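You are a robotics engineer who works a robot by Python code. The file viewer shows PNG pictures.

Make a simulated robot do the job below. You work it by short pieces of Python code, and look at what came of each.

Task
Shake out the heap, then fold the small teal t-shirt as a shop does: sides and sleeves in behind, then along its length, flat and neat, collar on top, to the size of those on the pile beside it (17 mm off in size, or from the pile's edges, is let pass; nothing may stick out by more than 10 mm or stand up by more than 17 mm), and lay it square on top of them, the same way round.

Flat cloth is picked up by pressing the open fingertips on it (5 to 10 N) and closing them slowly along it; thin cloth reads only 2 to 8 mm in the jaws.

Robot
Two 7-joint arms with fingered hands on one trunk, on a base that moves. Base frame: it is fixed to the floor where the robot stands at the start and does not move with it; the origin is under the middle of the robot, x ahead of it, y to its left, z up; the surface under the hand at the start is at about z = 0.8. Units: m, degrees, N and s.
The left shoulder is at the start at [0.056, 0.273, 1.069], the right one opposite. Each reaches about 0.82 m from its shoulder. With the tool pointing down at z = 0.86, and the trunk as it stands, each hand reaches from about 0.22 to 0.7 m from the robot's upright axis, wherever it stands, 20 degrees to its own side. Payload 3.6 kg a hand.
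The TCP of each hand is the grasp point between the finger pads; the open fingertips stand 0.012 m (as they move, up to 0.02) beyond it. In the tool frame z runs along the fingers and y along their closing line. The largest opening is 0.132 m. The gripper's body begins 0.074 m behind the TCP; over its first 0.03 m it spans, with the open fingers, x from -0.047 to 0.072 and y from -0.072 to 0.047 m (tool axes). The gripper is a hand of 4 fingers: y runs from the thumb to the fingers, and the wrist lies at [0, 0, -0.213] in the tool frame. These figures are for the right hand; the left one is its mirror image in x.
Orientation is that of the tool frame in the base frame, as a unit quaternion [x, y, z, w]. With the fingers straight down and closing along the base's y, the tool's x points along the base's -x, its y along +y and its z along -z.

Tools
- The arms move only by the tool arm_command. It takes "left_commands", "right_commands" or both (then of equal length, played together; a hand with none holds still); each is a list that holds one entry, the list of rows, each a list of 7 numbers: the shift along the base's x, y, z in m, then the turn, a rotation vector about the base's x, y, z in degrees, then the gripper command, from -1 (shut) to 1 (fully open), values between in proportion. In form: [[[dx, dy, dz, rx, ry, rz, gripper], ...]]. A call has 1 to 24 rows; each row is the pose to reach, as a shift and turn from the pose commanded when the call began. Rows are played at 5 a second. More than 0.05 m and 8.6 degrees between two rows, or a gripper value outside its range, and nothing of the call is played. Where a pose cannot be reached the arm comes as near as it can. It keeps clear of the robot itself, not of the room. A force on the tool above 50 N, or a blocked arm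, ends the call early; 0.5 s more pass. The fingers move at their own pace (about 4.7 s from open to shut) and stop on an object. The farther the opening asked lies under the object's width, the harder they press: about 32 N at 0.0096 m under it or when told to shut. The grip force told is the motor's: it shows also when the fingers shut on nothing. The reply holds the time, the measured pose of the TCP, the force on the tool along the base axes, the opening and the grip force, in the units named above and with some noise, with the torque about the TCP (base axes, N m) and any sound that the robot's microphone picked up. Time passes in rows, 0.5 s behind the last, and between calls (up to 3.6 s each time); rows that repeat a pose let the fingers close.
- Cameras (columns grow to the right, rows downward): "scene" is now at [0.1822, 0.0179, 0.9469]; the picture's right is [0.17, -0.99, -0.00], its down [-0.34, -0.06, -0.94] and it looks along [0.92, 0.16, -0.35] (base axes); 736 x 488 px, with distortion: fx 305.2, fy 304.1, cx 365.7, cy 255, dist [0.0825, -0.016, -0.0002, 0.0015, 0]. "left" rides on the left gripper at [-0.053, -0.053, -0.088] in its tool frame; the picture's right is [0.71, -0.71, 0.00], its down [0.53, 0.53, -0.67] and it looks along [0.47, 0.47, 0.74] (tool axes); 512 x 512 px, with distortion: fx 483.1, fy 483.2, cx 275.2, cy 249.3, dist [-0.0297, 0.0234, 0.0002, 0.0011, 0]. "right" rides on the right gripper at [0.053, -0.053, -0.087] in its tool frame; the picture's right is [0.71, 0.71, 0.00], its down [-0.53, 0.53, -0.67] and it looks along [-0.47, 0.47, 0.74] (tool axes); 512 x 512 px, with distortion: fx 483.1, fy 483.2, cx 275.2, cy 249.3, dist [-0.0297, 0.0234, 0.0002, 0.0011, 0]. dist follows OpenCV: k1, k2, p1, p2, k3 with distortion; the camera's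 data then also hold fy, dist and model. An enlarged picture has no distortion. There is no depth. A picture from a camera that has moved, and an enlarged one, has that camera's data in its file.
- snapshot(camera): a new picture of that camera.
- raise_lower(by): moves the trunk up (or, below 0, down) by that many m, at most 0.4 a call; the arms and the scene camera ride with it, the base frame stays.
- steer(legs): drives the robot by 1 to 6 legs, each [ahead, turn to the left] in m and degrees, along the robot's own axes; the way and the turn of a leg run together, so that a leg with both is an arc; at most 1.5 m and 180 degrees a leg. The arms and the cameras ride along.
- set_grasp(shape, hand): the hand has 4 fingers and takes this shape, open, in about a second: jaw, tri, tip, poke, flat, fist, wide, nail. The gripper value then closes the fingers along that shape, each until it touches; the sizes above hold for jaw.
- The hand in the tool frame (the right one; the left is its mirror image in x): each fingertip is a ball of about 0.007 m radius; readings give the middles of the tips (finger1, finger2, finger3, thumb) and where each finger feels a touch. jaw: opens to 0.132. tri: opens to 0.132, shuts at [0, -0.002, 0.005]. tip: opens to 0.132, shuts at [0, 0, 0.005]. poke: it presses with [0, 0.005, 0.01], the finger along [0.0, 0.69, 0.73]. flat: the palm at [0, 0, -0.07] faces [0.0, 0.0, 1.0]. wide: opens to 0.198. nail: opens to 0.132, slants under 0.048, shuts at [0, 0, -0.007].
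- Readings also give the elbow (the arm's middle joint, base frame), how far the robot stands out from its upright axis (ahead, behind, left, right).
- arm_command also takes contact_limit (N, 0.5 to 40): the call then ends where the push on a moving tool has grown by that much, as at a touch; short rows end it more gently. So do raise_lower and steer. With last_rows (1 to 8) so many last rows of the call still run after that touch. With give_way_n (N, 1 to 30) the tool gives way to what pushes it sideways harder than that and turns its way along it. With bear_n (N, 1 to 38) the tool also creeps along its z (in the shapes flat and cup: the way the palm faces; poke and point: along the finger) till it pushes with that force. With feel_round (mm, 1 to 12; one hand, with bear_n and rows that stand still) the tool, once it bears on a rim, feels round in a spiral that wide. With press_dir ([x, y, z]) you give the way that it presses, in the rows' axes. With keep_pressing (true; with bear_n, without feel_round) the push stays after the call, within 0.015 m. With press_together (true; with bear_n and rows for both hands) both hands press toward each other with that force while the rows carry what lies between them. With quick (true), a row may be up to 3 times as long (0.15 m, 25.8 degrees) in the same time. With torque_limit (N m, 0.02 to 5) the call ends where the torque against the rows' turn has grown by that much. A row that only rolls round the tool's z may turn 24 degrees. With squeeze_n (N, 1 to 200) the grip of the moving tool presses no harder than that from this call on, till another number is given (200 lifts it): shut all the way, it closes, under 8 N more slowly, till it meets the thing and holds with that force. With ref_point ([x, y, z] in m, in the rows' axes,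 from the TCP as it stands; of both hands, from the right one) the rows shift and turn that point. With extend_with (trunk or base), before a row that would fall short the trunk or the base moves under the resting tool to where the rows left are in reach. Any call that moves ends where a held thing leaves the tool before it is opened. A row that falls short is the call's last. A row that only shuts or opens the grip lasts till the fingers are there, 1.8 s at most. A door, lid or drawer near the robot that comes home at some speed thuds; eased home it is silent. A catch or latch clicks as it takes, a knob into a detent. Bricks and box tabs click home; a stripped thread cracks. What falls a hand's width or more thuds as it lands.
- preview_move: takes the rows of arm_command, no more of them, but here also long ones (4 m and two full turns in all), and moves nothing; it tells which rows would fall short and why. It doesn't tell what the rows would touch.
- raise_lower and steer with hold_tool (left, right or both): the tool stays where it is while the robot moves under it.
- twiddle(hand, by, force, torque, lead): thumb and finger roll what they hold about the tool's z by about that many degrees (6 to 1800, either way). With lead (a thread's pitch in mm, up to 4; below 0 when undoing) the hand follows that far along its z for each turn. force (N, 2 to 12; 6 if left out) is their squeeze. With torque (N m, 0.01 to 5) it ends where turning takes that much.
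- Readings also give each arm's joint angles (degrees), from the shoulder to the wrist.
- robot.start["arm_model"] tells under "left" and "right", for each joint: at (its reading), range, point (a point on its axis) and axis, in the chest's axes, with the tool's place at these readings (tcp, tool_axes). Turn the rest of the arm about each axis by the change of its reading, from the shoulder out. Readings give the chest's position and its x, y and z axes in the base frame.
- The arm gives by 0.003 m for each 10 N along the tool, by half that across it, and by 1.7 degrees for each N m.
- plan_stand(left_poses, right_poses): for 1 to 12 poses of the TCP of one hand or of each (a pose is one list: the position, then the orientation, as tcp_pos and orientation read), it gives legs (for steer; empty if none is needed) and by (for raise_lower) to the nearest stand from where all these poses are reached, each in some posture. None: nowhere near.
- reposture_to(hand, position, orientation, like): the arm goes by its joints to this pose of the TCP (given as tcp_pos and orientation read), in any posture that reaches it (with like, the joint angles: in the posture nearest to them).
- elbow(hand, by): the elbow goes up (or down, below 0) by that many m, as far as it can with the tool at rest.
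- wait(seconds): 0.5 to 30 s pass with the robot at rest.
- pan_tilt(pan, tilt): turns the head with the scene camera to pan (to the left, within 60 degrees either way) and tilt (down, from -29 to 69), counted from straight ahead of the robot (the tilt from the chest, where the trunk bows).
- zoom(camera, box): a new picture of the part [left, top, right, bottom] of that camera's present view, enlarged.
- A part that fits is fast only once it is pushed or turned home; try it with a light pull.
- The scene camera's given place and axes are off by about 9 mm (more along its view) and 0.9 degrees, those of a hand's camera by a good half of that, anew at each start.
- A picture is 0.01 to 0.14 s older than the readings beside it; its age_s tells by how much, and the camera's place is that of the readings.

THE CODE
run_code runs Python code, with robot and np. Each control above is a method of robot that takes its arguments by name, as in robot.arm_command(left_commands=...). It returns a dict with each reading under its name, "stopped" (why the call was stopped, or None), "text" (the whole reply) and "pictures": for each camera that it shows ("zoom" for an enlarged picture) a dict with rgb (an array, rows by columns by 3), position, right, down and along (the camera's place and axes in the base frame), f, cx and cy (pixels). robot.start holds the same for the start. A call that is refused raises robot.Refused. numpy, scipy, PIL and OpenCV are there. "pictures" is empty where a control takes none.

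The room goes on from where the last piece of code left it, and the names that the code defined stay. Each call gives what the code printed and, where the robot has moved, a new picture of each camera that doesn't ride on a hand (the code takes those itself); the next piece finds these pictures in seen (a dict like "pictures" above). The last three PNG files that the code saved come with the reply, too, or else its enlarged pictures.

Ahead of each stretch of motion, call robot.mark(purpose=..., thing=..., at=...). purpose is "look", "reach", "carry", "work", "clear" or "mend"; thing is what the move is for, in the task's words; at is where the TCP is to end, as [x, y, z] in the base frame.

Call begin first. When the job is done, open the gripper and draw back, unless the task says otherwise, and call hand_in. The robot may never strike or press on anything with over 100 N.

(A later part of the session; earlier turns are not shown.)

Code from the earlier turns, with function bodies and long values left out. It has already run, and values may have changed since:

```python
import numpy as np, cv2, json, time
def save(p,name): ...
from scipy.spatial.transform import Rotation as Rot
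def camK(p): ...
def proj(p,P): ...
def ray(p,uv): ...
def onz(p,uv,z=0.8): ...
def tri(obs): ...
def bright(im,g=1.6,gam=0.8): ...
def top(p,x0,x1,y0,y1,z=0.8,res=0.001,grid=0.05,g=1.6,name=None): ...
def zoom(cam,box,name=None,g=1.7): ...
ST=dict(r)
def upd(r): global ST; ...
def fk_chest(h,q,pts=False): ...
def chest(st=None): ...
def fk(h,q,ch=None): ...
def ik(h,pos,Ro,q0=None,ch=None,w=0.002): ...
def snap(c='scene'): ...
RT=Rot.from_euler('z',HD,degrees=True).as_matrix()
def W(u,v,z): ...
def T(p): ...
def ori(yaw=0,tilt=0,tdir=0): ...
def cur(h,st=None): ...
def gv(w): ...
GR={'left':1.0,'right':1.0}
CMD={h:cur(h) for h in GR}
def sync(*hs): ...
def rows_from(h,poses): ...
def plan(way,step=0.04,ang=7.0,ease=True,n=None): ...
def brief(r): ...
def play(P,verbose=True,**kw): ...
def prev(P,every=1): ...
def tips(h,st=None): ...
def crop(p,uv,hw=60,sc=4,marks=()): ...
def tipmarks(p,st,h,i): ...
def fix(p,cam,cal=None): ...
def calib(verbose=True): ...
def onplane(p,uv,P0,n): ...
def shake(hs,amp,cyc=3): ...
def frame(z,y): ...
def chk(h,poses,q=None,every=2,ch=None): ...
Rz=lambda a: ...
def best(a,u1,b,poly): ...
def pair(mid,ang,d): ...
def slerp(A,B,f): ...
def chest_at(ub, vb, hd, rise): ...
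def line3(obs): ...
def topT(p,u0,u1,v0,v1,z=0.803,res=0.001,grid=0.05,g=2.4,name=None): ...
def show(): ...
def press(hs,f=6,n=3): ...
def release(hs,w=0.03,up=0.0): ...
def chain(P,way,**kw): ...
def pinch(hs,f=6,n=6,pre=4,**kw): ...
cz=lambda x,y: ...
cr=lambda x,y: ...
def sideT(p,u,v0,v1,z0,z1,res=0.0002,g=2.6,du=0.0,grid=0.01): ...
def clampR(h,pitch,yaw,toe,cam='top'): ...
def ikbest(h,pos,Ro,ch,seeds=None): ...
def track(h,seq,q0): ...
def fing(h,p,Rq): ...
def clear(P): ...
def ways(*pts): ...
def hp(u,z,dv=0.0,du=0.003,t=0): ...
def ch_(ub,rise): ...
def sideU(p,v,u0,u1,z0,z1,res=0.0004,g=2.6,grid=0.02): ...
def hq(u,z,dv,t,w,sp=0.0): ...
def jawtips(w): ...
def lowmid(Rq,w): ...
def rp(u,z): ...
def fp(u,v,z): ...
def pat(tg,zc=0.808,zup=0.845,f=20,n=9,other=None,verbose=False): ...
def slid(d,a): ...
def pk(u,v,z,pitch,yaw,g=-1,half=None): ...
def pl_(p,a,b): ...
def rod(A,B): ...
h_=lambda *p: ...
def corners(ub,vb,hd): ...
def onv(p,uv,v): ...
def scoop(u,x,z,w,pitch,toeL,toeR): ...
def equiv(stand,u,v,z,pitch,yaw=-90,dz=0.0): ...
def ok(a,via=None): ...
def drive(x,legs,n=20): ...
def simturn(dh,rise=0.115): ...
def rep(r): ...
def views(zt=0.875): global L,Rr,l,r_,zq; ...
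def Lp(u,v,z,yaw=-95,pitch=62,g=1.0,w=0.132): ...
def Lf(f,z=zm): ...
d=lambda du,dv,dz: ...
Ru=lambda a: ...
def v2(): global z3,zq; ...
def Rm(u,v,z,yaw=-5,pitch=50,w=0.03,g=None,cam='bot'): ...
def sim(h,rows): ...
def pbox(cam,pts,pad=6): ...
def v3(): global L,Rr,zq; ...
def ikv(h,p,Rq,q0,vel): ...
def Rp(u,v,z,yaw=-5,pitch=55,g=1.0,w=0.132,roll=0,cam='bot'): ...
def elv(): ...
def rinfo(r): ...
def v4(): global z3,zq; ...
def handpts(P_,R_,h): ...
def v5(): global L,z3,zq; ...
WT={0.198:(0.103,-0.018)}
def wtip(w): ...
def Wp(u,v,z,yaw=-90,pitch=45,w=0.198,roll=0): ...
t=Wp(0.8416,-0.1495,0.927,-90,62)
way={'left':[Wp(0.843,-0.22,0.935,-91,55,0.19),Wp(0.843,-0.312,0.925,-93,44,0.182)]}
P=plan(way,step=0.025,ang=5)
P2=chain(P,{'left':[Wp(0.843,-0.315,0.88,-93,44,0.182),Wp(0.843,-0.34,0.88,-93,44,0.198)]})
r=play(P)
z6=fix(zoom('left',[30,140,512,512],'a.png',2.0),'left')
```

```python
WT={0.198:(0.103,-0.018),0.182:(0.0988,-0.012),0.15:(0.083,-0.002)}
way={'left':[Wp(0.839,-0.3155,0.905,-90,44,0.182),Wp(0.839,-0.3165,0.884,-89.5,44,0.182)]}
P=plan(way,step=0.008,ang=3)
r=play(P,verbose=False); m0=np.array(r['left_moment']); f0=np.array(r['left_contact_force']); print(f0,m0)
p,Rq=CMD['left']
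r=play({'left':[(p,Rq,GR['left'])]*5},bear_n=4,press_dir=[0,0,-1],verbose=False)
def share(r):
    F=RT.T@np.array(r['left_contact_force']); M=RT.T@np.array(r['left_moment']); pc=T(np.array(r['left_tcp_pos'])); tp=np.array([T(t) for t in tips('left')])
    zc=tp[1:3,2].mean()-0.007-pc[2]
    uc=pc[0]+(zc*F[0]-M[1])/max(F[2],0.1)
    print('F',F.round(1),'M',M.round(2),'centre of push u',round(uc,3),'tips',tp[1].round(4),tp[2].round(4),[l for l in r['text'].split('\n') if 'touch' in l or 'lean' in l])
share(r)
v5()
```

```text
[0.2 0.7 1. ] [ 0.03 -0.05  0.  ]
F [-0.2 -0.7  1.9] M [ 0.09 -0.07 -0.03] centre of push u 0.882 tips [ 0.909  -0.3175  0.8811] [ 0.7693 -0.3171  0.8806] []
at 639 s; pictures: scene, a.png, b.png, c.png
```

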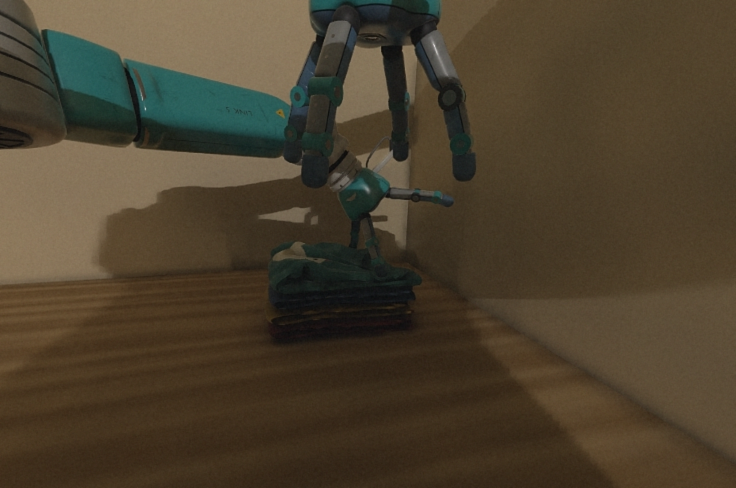

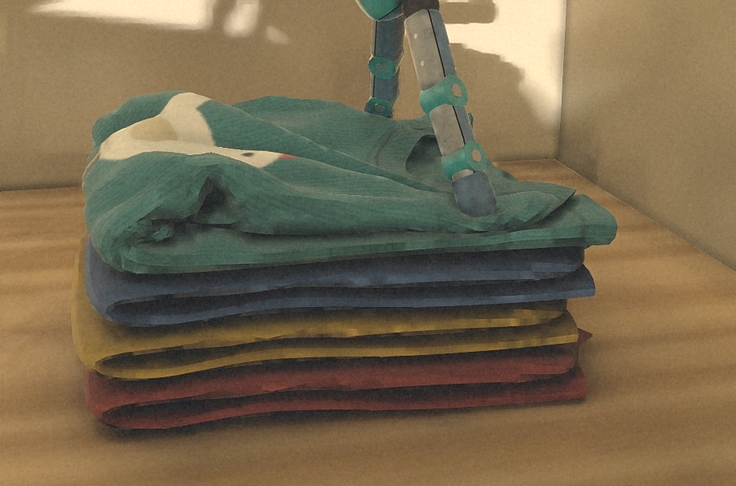

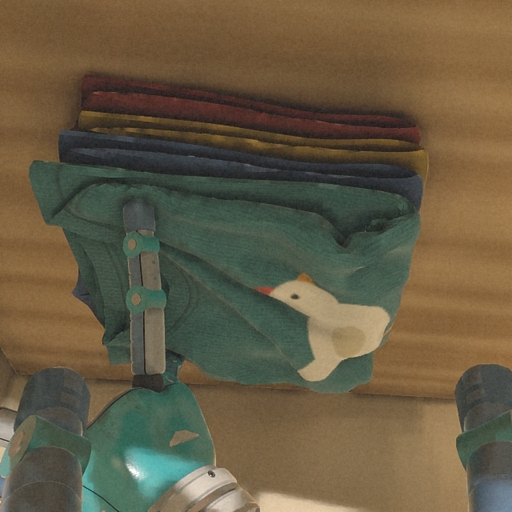

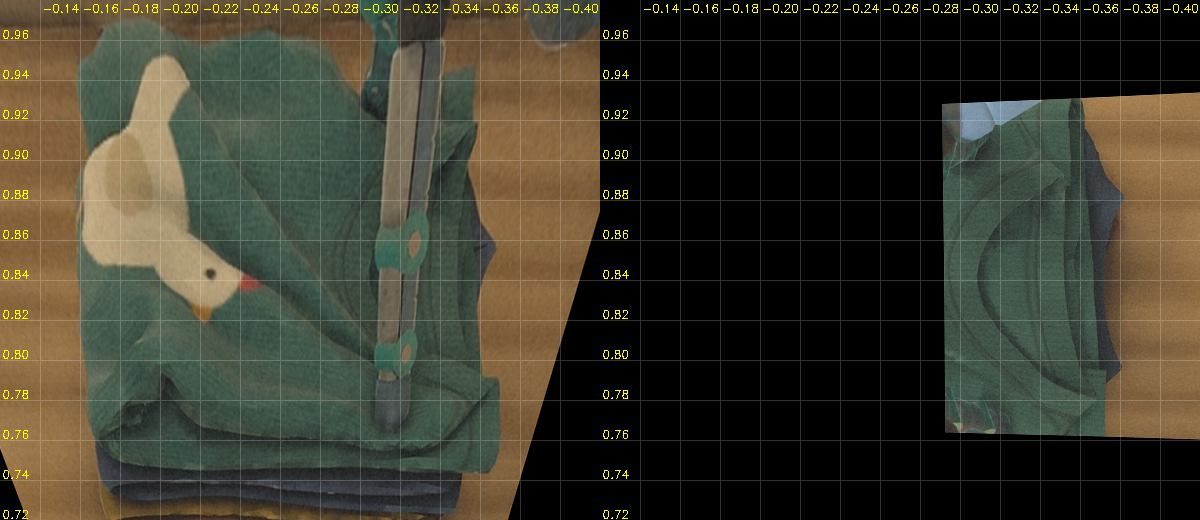

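```python
robot.mark(purpose='work',thing='teal t-shirt: smooth both shoulders out to the hem',at=[float(x) for x in Wp(0.841,-0.338,0.88,-93,44,0.19)[0]])
zt=0.5*(T(tips('left')[1])[2]+T(tips('left')[2])[2])
rows=[Wp(0.839,-0.317,zt,-90,44,0.182,roll=0.8)]*2+[Wp(0.839+0.0002*k,-0.317-0.0033*k,zt,-90-0.5*k,44,0.182,roll=0.8) for k in (1,2,3,4)]
r=play({'left':rows},bear_n=4,press_dir=[0,0,-1],verbose=False); share(r)
v5()
```

```text
F [-0.1  0.7  1.2] M [ 0.07 -0.01  0.  ] centre of push u 0.849 tips [ 0.9138 -0.3233  0.8792] [ 0.771  -0.33    0.8766] []
at 642 s; pictures: scene, a.png, b.png, c.png
```

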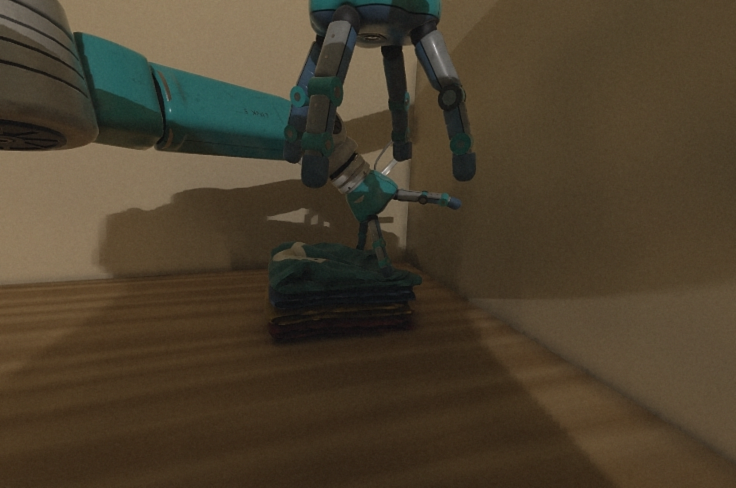

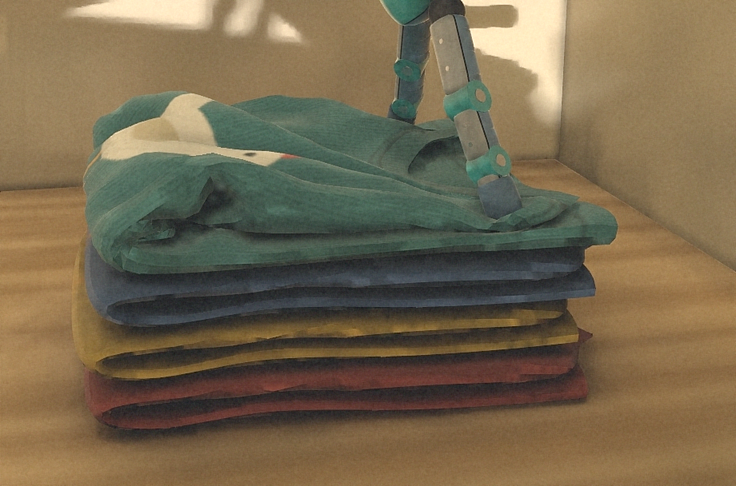

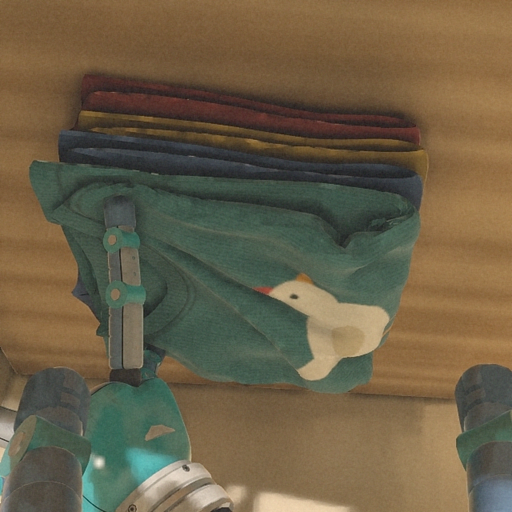

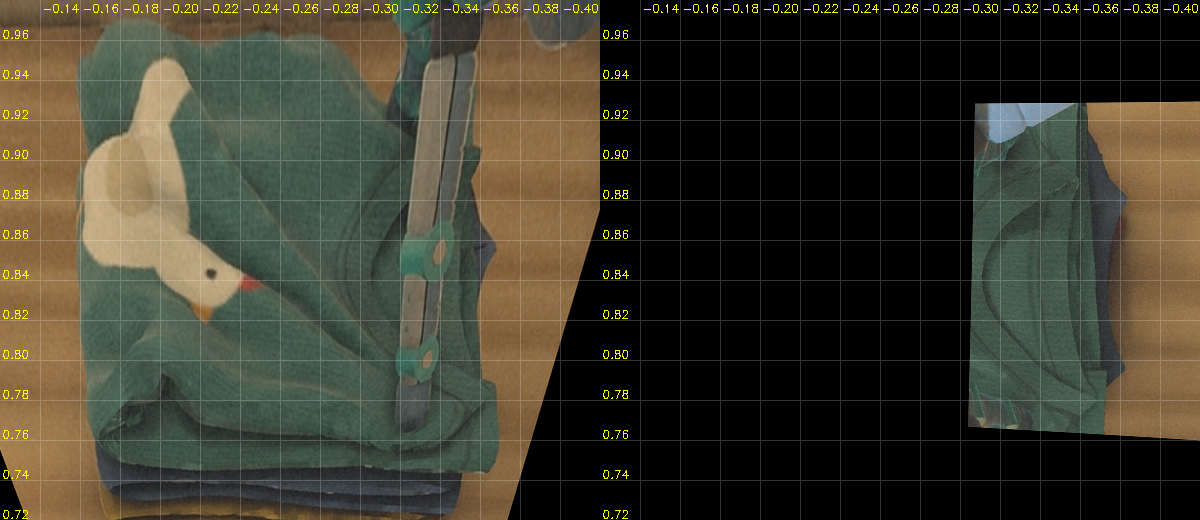

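```python
print(r['left_fingertips'])
zt=T(CMD['left'][0]+CMD['left'][1]@np.array([0.0494,0.0494,-0.012]))[2]; print(zt)
def about_near(k,n=5):
    ya=-92-6.5*k/n
    near=np.array([0.770,-0.3285]); half=0.0699
    a=np.radians(ya+90)
    c=near+half*np.array([np.cos(a),np.sin(a)])
    return Wp(c[0],c[1],zt,ya,44-5*k/n,0.182,roll=0.8)
P={'left':[about_near(k) for k in range(1,6)]}
r=prev(P)
```

```text
[[-0.0988, -0.0006, -0.0115], [0.0003, 0.1052, -0.0191], [0.0963, -0.0004, -0.0102], [0.0, -0.0967, -0.0115]]
0.8769980529430756
every row is in reach
left fingertips at the last pose, as now bent (base frame): [[0.943, -0.317, 0.986], [0.95, -0.221, 0.878], [0.807, -0.227, 0.876], [0.804, -0.313, 0.983]]
at 642 s; pictures: scene
```

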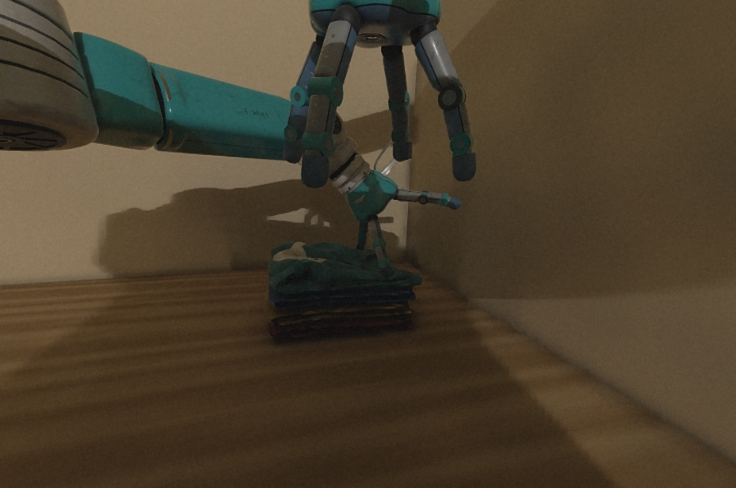

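```python
r=play(P,bear_n=4,press_dir=[0,0,-1],verbose=False); share(r); print(r['left_fingertips'])
v5()
```

```text
F [-0.2  1.1  4.4] M [ 0.34  0.16 -0.06] centre of push u 0.796 tips [ 0.9132 -0.3396  0.8757] [ 0.7706 -0.3297  0.8739] []
[[-0.0988, -0.0006, -0.0115], [0.0003, 0.1052, -0.0191], [0.0963, -0.0004, -0.0102], [0.0, -0.0967, -0.0115]]
at 643 s; pictures: scene, a.png, b.png, c.png
```

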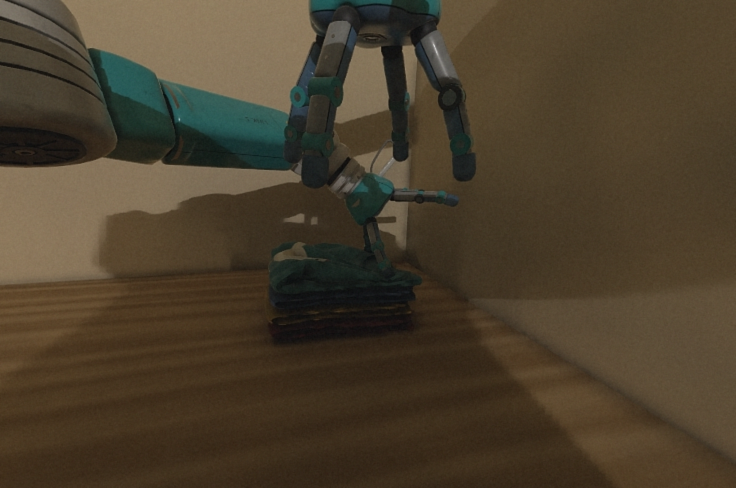

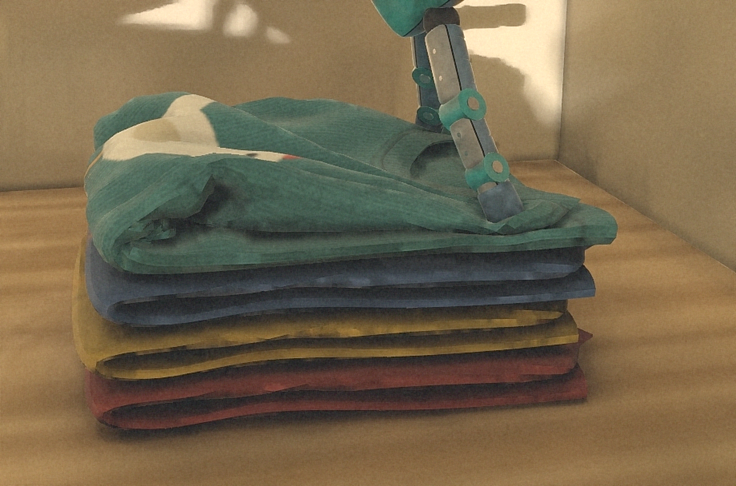

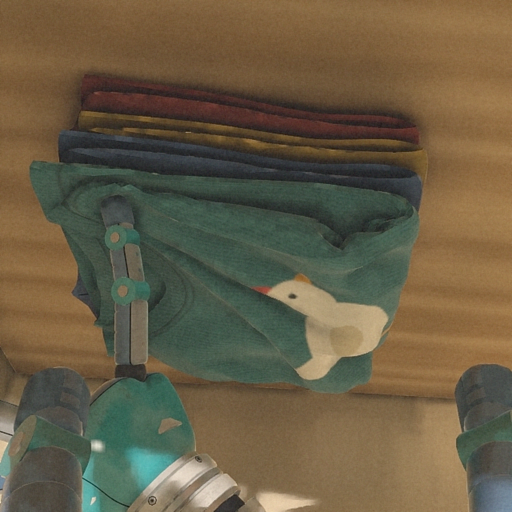

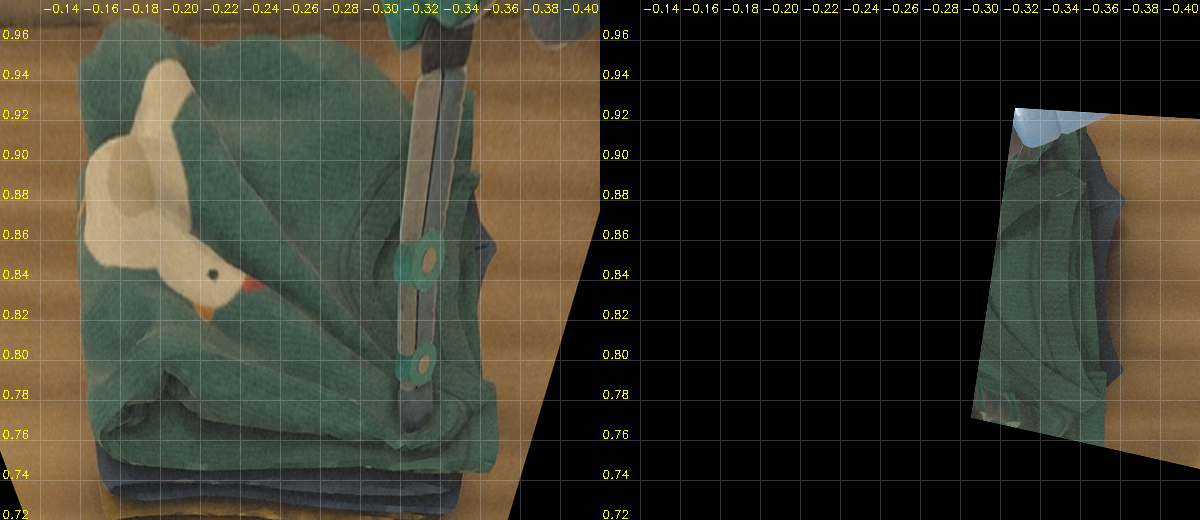

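```python
ql=np.array(ST['left_joint angles'],float)
for ya in (-45,-135):
    for uu in (0.795,0.845,0.89,0.90):
        Rq=clampR('left',90,ya,0,'top'); p=W(uu,-0.170,0.872-0.025)
        q,e,ea=ik('left',p,Rq,ql)[:3]
        print(ya,uu,q.round(0),round(e,4),T(fk('left',q)[2][3]).round(2))
print(T(fk('left',ql)[2][1]))
```

```text
-45 0.795 [ 85.  43. -82.  74. -87.  80. -18.] 0.0 [0.68 0.09 1.11]
-45 0.845 [ 86.  38. -82.  57. -85.  81. -30.] 0.0 [0.68 0.06 1.1 ]
-45 0.89 [ 87.  27. -80.  30. -85.  83. -46.] 0.0 [0.66 0.01 1.09]
-45 0.9 [ 88.  18. -78.  11. -86.  84. -56.] 0.0003 [ 0.64 -0.04  1.09]
-135 0.795 [  84.   43.  -80.   74.  -88.   81. -108.] 0.0 [0.68 0.09 1.1 ]
-135 0.845 [  85.   37.  -80.   57.  -86.   82. -120.] 0.0 [0.68 0.06 1.1 ]
-135 0.89 [  86.   27.  -79.   30.  -86.   84. -136.] 0.0 [0.66 0.01 1.09]
-135 0.9 [  88.   19.  -78.   12.  -86.   84. -146.] 0.0003 [ 0.65 -0.03  1.09]
[0.36854438 0.11142015 1.11052213]
at 643 s; pictures: none, as the robot has not moved
```

```python
p,Rq=CMD['left']
robot.mark(purpose='reach',thing='fold of the teal t-shirt',at=[float(x) for x in W(0.845,-0.168,0.875)])
gl=GR['left']
r=play(plan({'left':[(p+d(0,0.002,0.02),Rq,gl),(p+d(0,0.03,0.045),Ru(5)@Rq,gl)]},step=0.015),verbose=False)
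r=robot.set_grasp(shape='fist',hand='left'); upd(r); GR['left']=1.0
print(r['left_fingertips'],r['left_width'])
RF=clampR('left',90,-135,0,'top')
P=plan({'left':[(W(0.845,-0.25,0.94),clampR('left',68,-115,0,'top'),-1.0),(W(0.845,-0.162,0.905),RF,-1.0)]},step=0.02,ang=5)
P['left']=[(a,b,-1.0) for a,b,c in P['left']]
print(len(P['left']))
r=play(P)
print(r['left_fingertips'],r['left_width'])
v5()
```

```text
[[-0.0038, -0.0003, -0.0031], [0.0007, 0.0072, 0.0], [0.0032, 0.0009, -0.0034], [-0.0005, 0.0058, -0.0139]] 0.0
13
t=649.5 stopped=None
 left T=[ 0.8458 -0.1629  0.9034] F=[-0.3, 0.2, -0.4] w=0.0000 gf=0.1 q=[88.3, 41.2, -76.1, 59.9, -85.2, 88.0, -119.5] elbowT=[0.68 0.08 1.13]
 right T=[ 0.6171 -0.2446  1.0286] F=[0.0, 0.2, -0.1] w=0.1319 gf=0.1 q=[138.3, 21.6, -109.0, 85.9, 131.7, -61.5, 2.1] elbowT=[ 0.37 -0.42  1.33]
 > left joints allow a turn about the tool's z of: [50.0, -290.0]
 chest [ 0.219 -0.125  1.094]
[[-0.0048, 0.0002, -0.014], [0.0001, 0.007, -0.0142], [0.0049, 0.0003, -0.015], [-0.0006, 0.0035, -0.0255]] 0.0
at 649 s; pictures: scene, a.png, b.png, c.png
```

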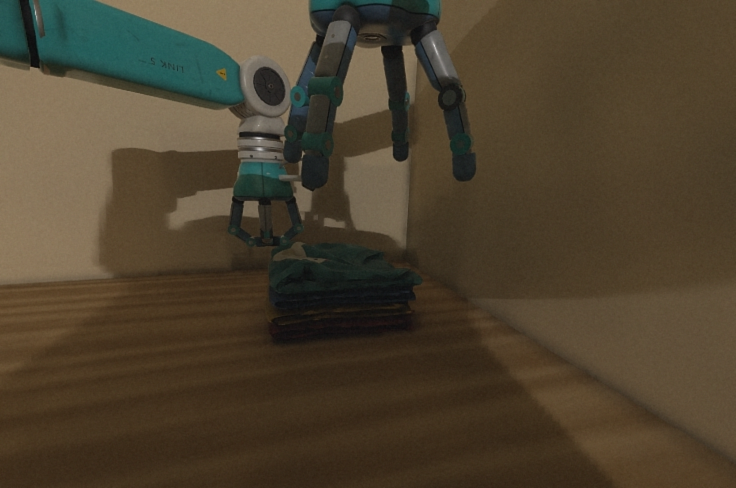

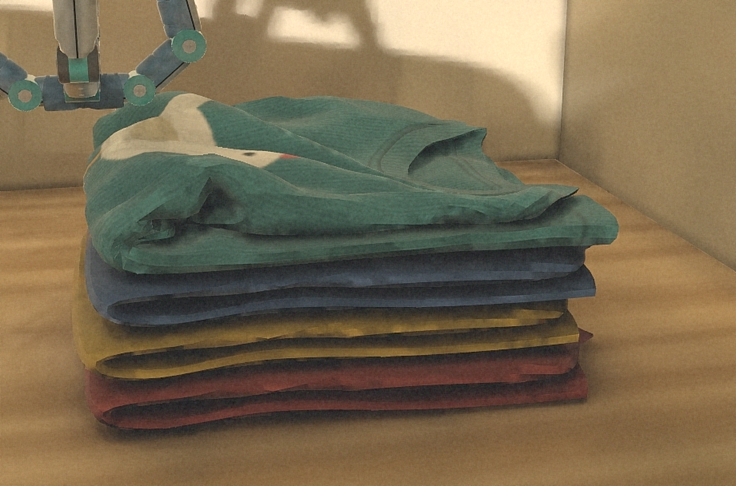

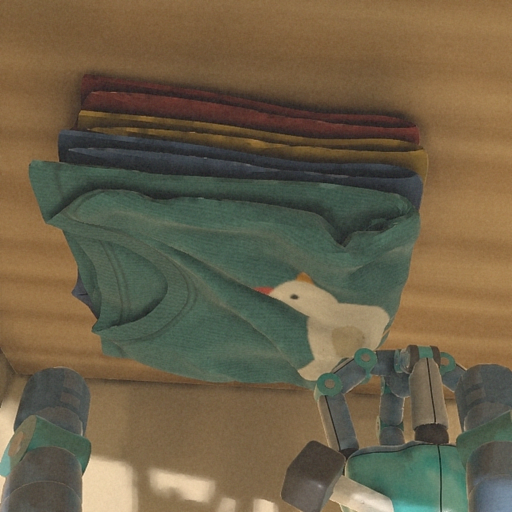

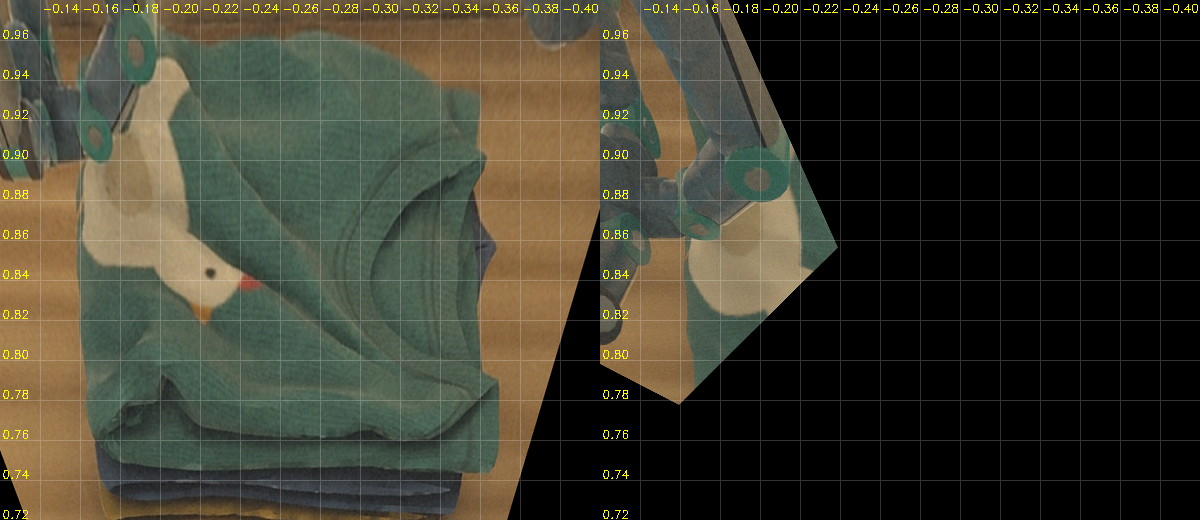

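```python
robot.mark(purpose='work',thing='teal t-shirt: press its fold flat',at=[float(x) for x in W(0.845,-0.171,0.864)])
def fistpress(u,v,Rq,dv=-0.016,du=0,f=25,ztop=0.893,zb=0.867,n=7,g=-1.0):
    P=plan({'left':[(W(u-du,v-dv,ztop+0.004),Rq,g),(W(u-0.35*du,v-0.35*dv,0.5*(ztop+zb)),Rq,g),(W(u,v,zb),Rq,g)]},step=0.008,ang=5)
    r=play(P,verbose=False)
    p,R_=CMD['left']
    r=play({'left':[(p,R_,g)]*n},bear_n=f,press_dir=[0,0,-1],verbose=False)
    print('TCP',T(np.array(r['left_tcp_pos'])).round(4),'F',r['left_contact_force'],'M',(RT.T@np.array(r['left_moment'])).round(2),r['stopped'],r['left_fingertips'])
    return r
r=fistpress(0.845,-0.171,RF)
v5()
```

```text
TCP [ 0.8456 -0.1733  0.8445] F [-1.7, 2.5, 21.9] M [-0.25  0.11  0.  ] None [[-0.0096, 0.0, -0.0585], [0.0001, 0.002, -0.0522], [0.011, 0.0003, -0.058], [0.0, -0.01, -0.0454]]
at 654 s; pictures: scene, a.png, b.png, c.png
```

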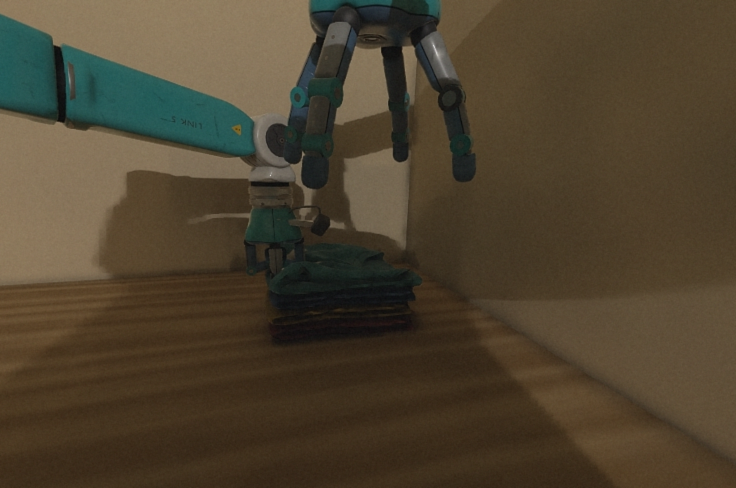

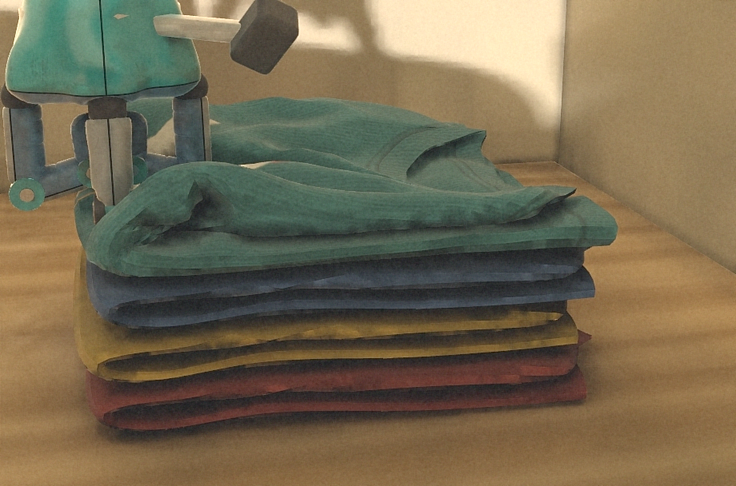

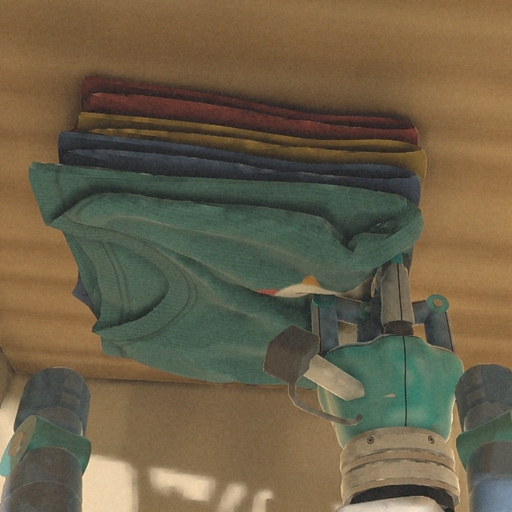

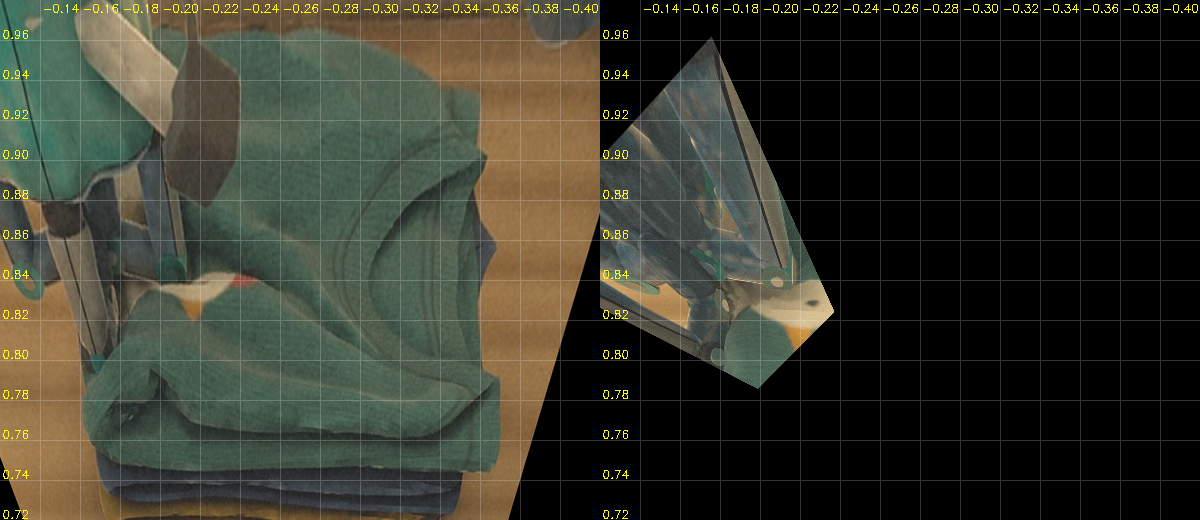

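```python
p,Rq=CMD['left']
r=play({'left':[(p+d(0,0,z),Rq,-1.0) for z in (0.014,0.024,0.036,0.046)]},verbose=False); print(T(np.array(r['left_tcp_pos'])),r['left_contact_force'])
v5()
```

```text
OFF left 0.01223642104538751 0.724374117103578
[ 0.84523566 -0.17239851  0.8783    ] [-0.3, 0.2, -0.2]
at 655 s; pictures: scene, a.png, b.png, c.png
```

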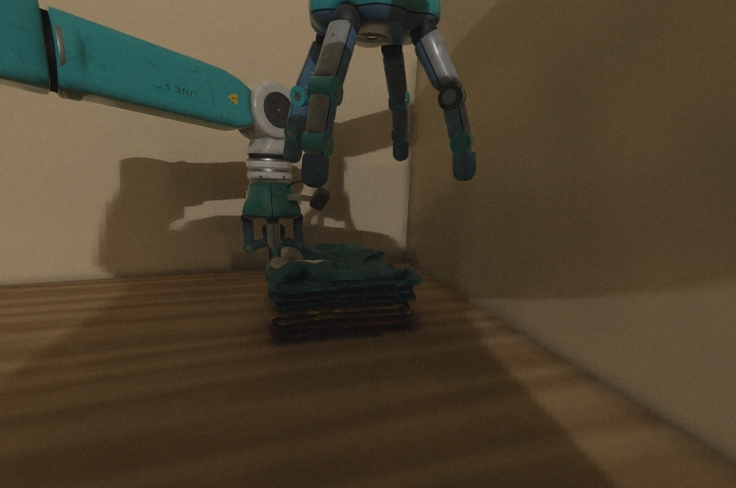

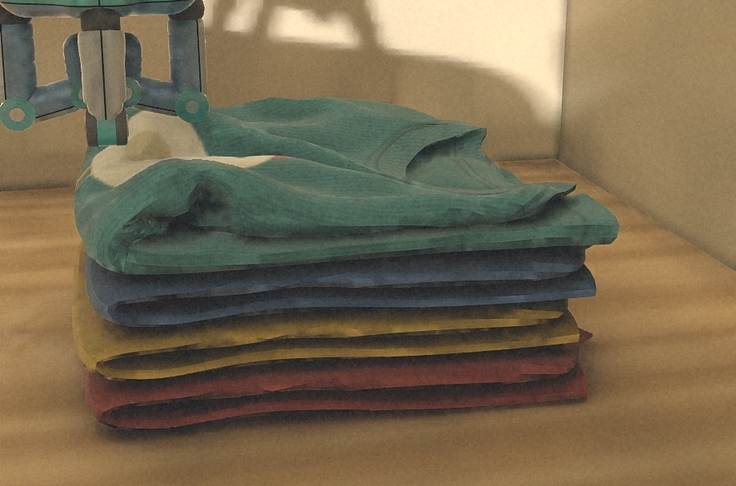

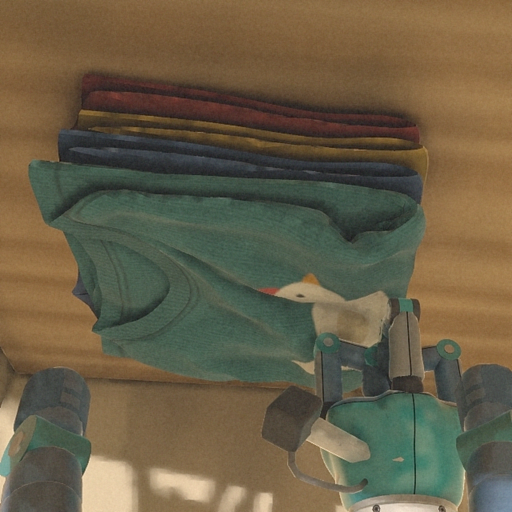

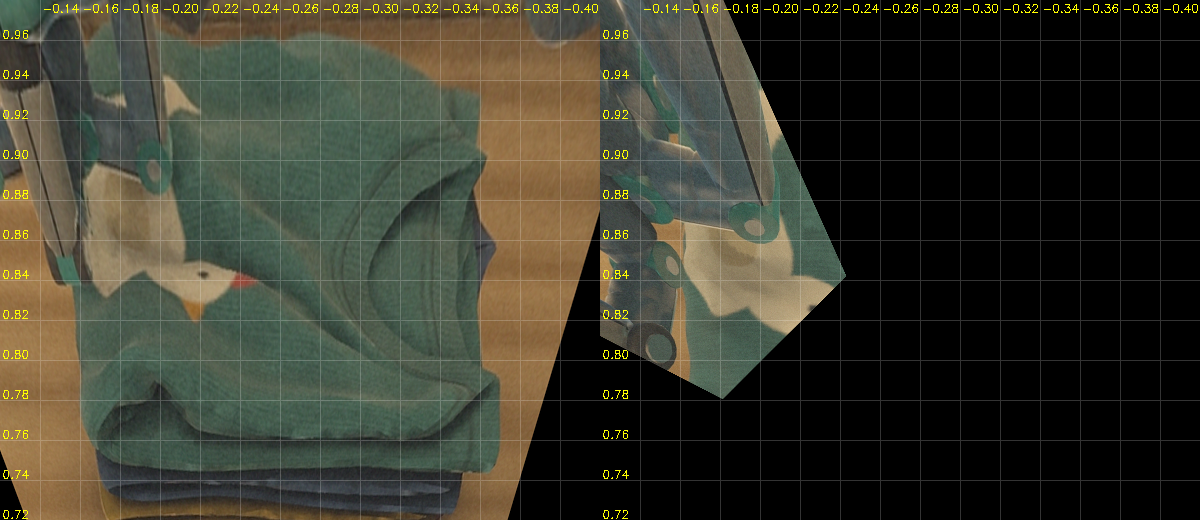

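```python
z4=fix(zoom('scene',[260,245,340,302],'a.png',2.3),'scene')
z5=fix(zoom('right',[290,150,420,280],'b.png',2.6),'right')
```

```text
at 655 s; pictures: a.png, b.png
```

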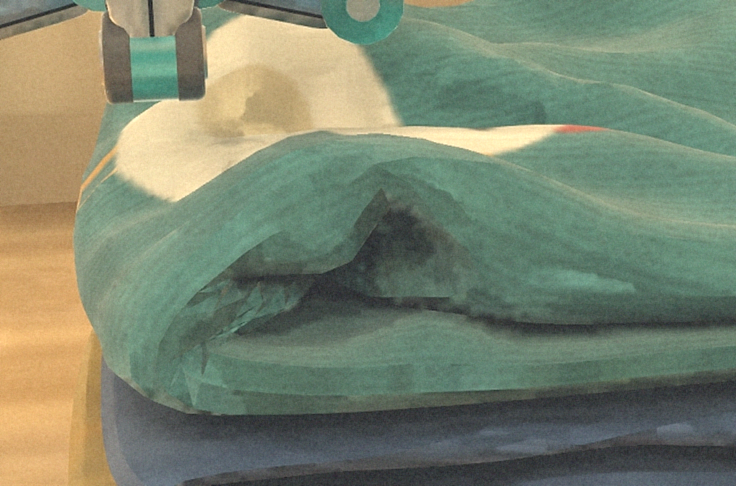

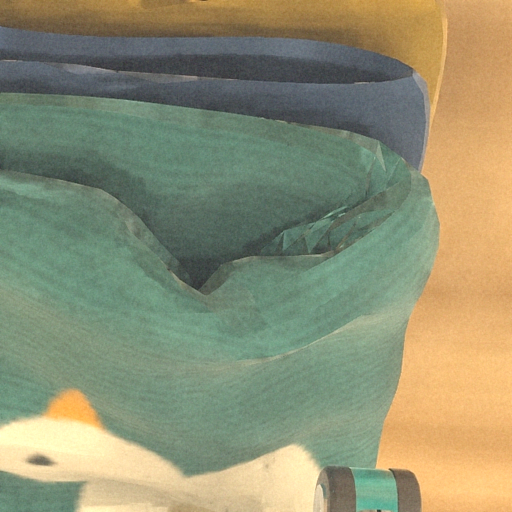

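```python
def FP(u,v,zf,tilt=12,yaw=0,roll=0):
    Rq=Rz(yaw)@Rot.from_rotvec(np.radians(roll)*(RT@np.array([0,-1.,0]))).as_matrix()@Ru(-tilt)@RF
    return (W(u,v,zf)-Rq@np.array([0,0,-0.025]),Rq,-1.0)
print(RT.T@FP(0.885,-0.17,0.87)[1][:,2])
def fp(u,v,dv=0,du=0,f=24,ztop=0.905,zb=0.874,n=6,**kw):
    P=plan({'left':[FP(u-du,v-dv,ztop,**kw)]},step=0.02,ang=5)
    P=chain(P,{'left':[FP(u-0.4*du,v-0.4*dv,0.5*(ztop+zb),**kw),FP(u,v,zb,**kw)]},step=0.008,ang=5)
    r=play(P,verbose=False)
    p,R_=CMD['left']
    r=play({'left':[(p,R_,-1.0)]*n},bear_n=f,press_dir=[0,0,-1],verbose=False)
    pc,Rc_=cur('left'); face=T(pc+Rc_@np.array([0,0,-0.025]))
    print('face',face.round(4),'F',r['left_contact_force'],'M',(RT.T@np.array(r['left_moment'])).round(2),r['stopped'],[l for l in r['text'].split('\n') if 'lean' in l])
    CMD['left']=(pc-np.array([0,0,0.00055*r['left_contact_force'][2]]),R_)
    return r
def up(dz=0.04,dv=0,du=0,g=None):
    p,R_=CMD['left']; g=GR['left'] if g is None else g
    return play(plan({'left':[(p+d(0,0,0.02),R_,g),(p+d(du,dv,dz),R_,g)]},step=0.016),verbose=False)
robot.mark(purpose='work',thing='teal t-shirt: press its fold flat',at=[float(x) for x in FP(0.884,-0.173,0.87)[0]])
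P=plan({'left':[FP(0.86,-0.163,0.915),FP(0.884,-0.158,0.91),FP(0.884,-0.173,0.868)]}); r=prev(P)
```

```text
[-0.         -0.20791169 -0.9781476 ]
every row is in reach
left fingertips at the last pose, as now bent (base frame): [[0.899, -0.061, 0.902], [0.9, -0.052, 0.894], [0.897, -0.041, 0.898], [0.889, -0.055, 0.887]]
at 655 s; pictures: scene
```

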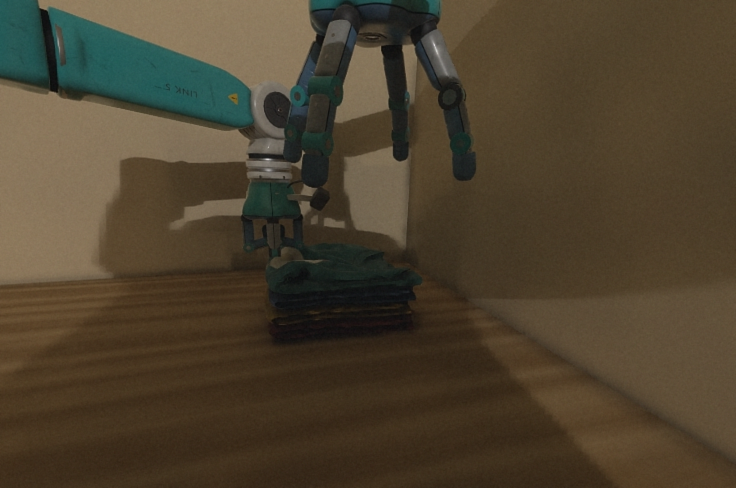

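```python
print(T(CMD['left'][0]),T(cur('left')[0]))
r=fp(0.884,-0.173,dv=-0.014,ztop=0.912,yaw=-2)
v5()
```

```text
[ 0.84523566 -0.17239851  0.8783    ] [ 0.84523566 -0.17239851  0.8783    ]
face [ 0.8839 -0.1736  0.8695] F [-1.5, 2.0, 23.1] M [-0.04  0.23 -0.02] None []
at 662 s; pictures: scene, a.png, b.png, c.png
```

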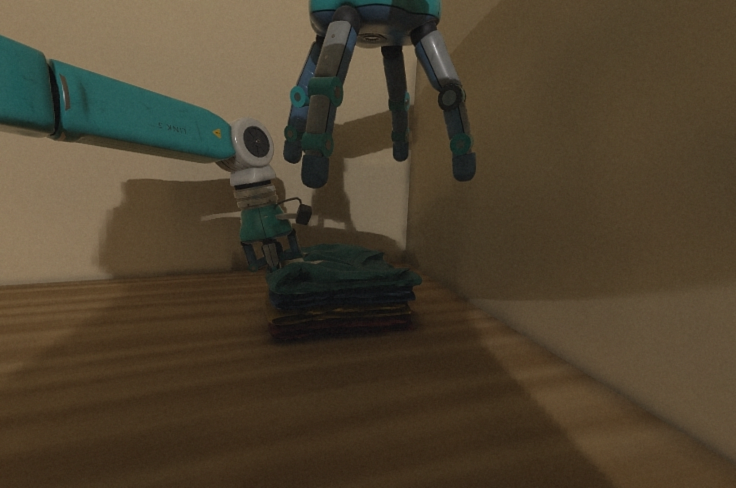

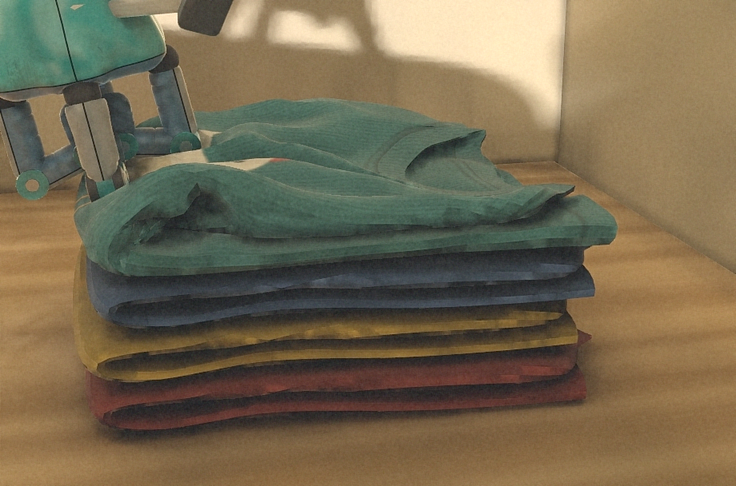

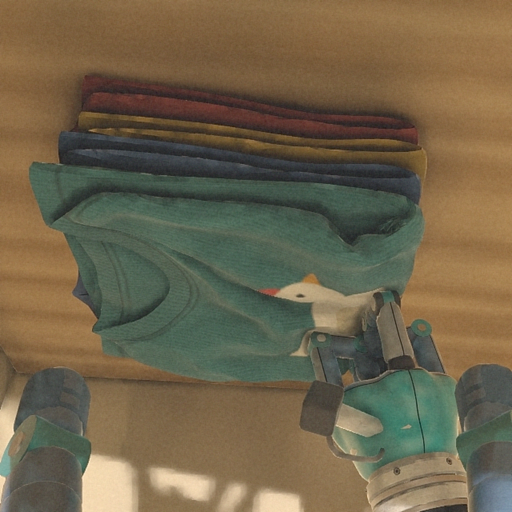

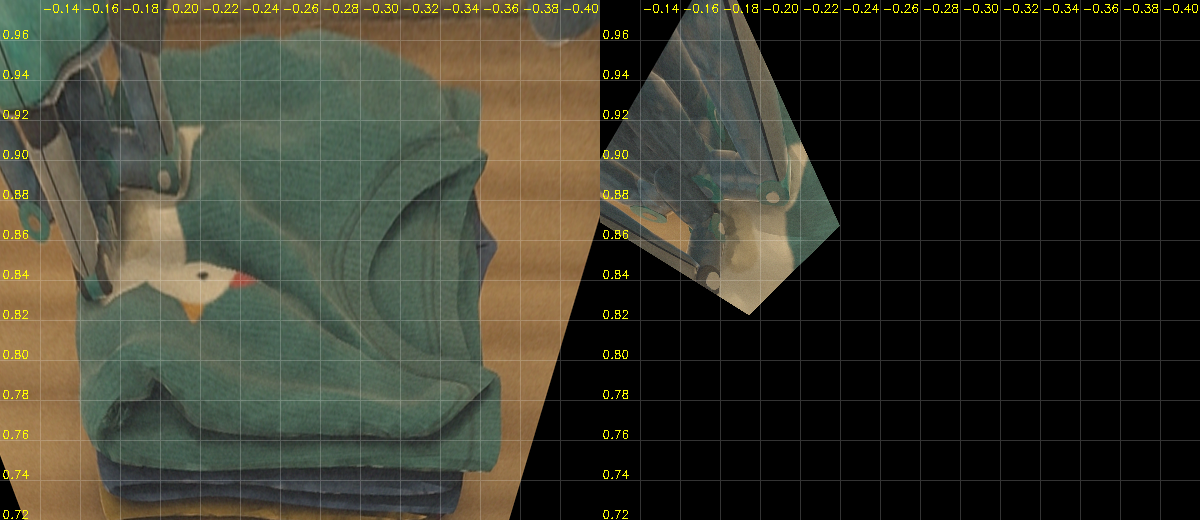

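```python
r=up(0.055,dv=0.008,du=-0.02)
r=fp(0.805,-0.169,dv=-0.010,ztop=0.912,yaw=-2)
v5()
```

```text
face [ 0.8052 -0.1662  0.8633] F [-1.9, 6.3, 14.1] M [-0.33 -0.07  0.05] None []
at 671 s; pictures: scene, a.png, b.png, c.png
```

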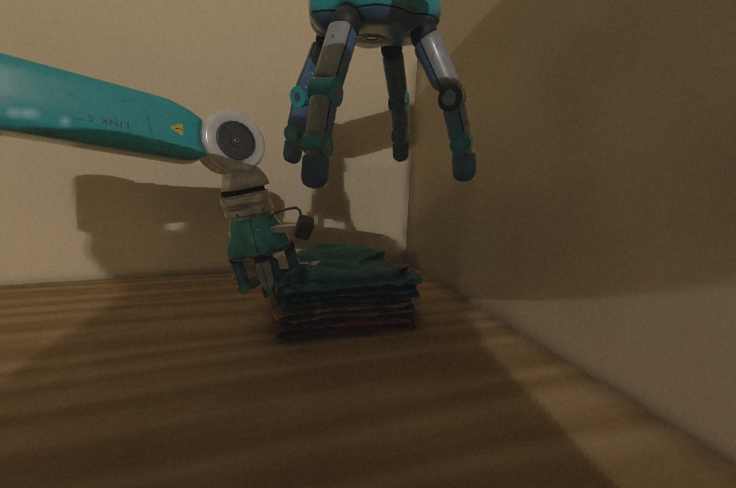

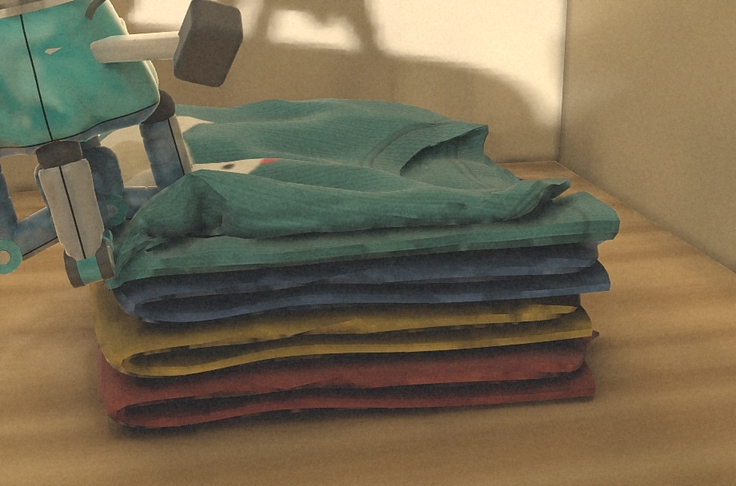

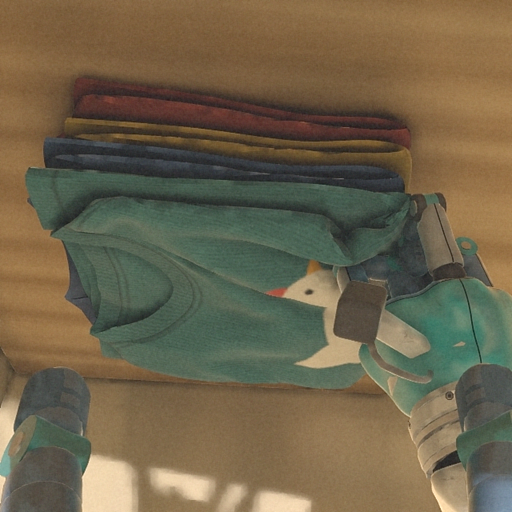

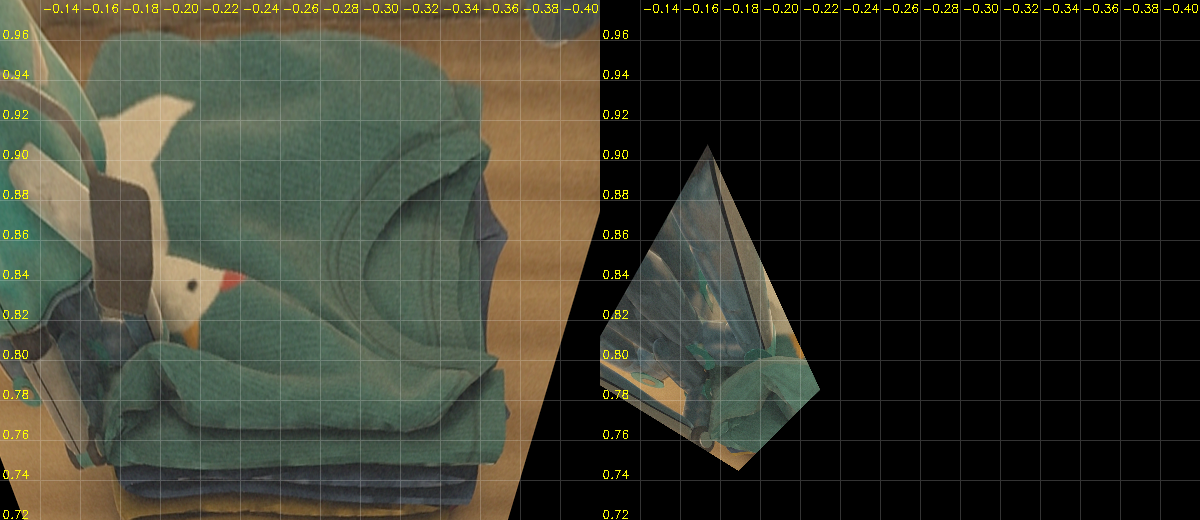

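```python
robot.mark(purpose='clear',thing='fold of the teal t-shirt',at=[float(x) for x in FP(0.815,-0.15,0.93)[0]])
p,R_=CMD['left']
r=play({'left':[(p+d(0,0.002,0.012),R_,-1.0),(p+d(0,0.003,0.028),R_,-1.0),(p+d(0.003,0.008,0.05),R_,-1.0),(p+d(0.01,0.02,0.075),R_,-1.0)]},verbose=False)
print(T(np.array(r['left_tcp_pos'])),r['left_contact_force'])
v5()
```

```text
[ 0.814852   -0.15322554  0.9059    ] [0.0, 0.2, 0.1]
at 673 s; pictures: scene, a.png, b.png, c.png
```

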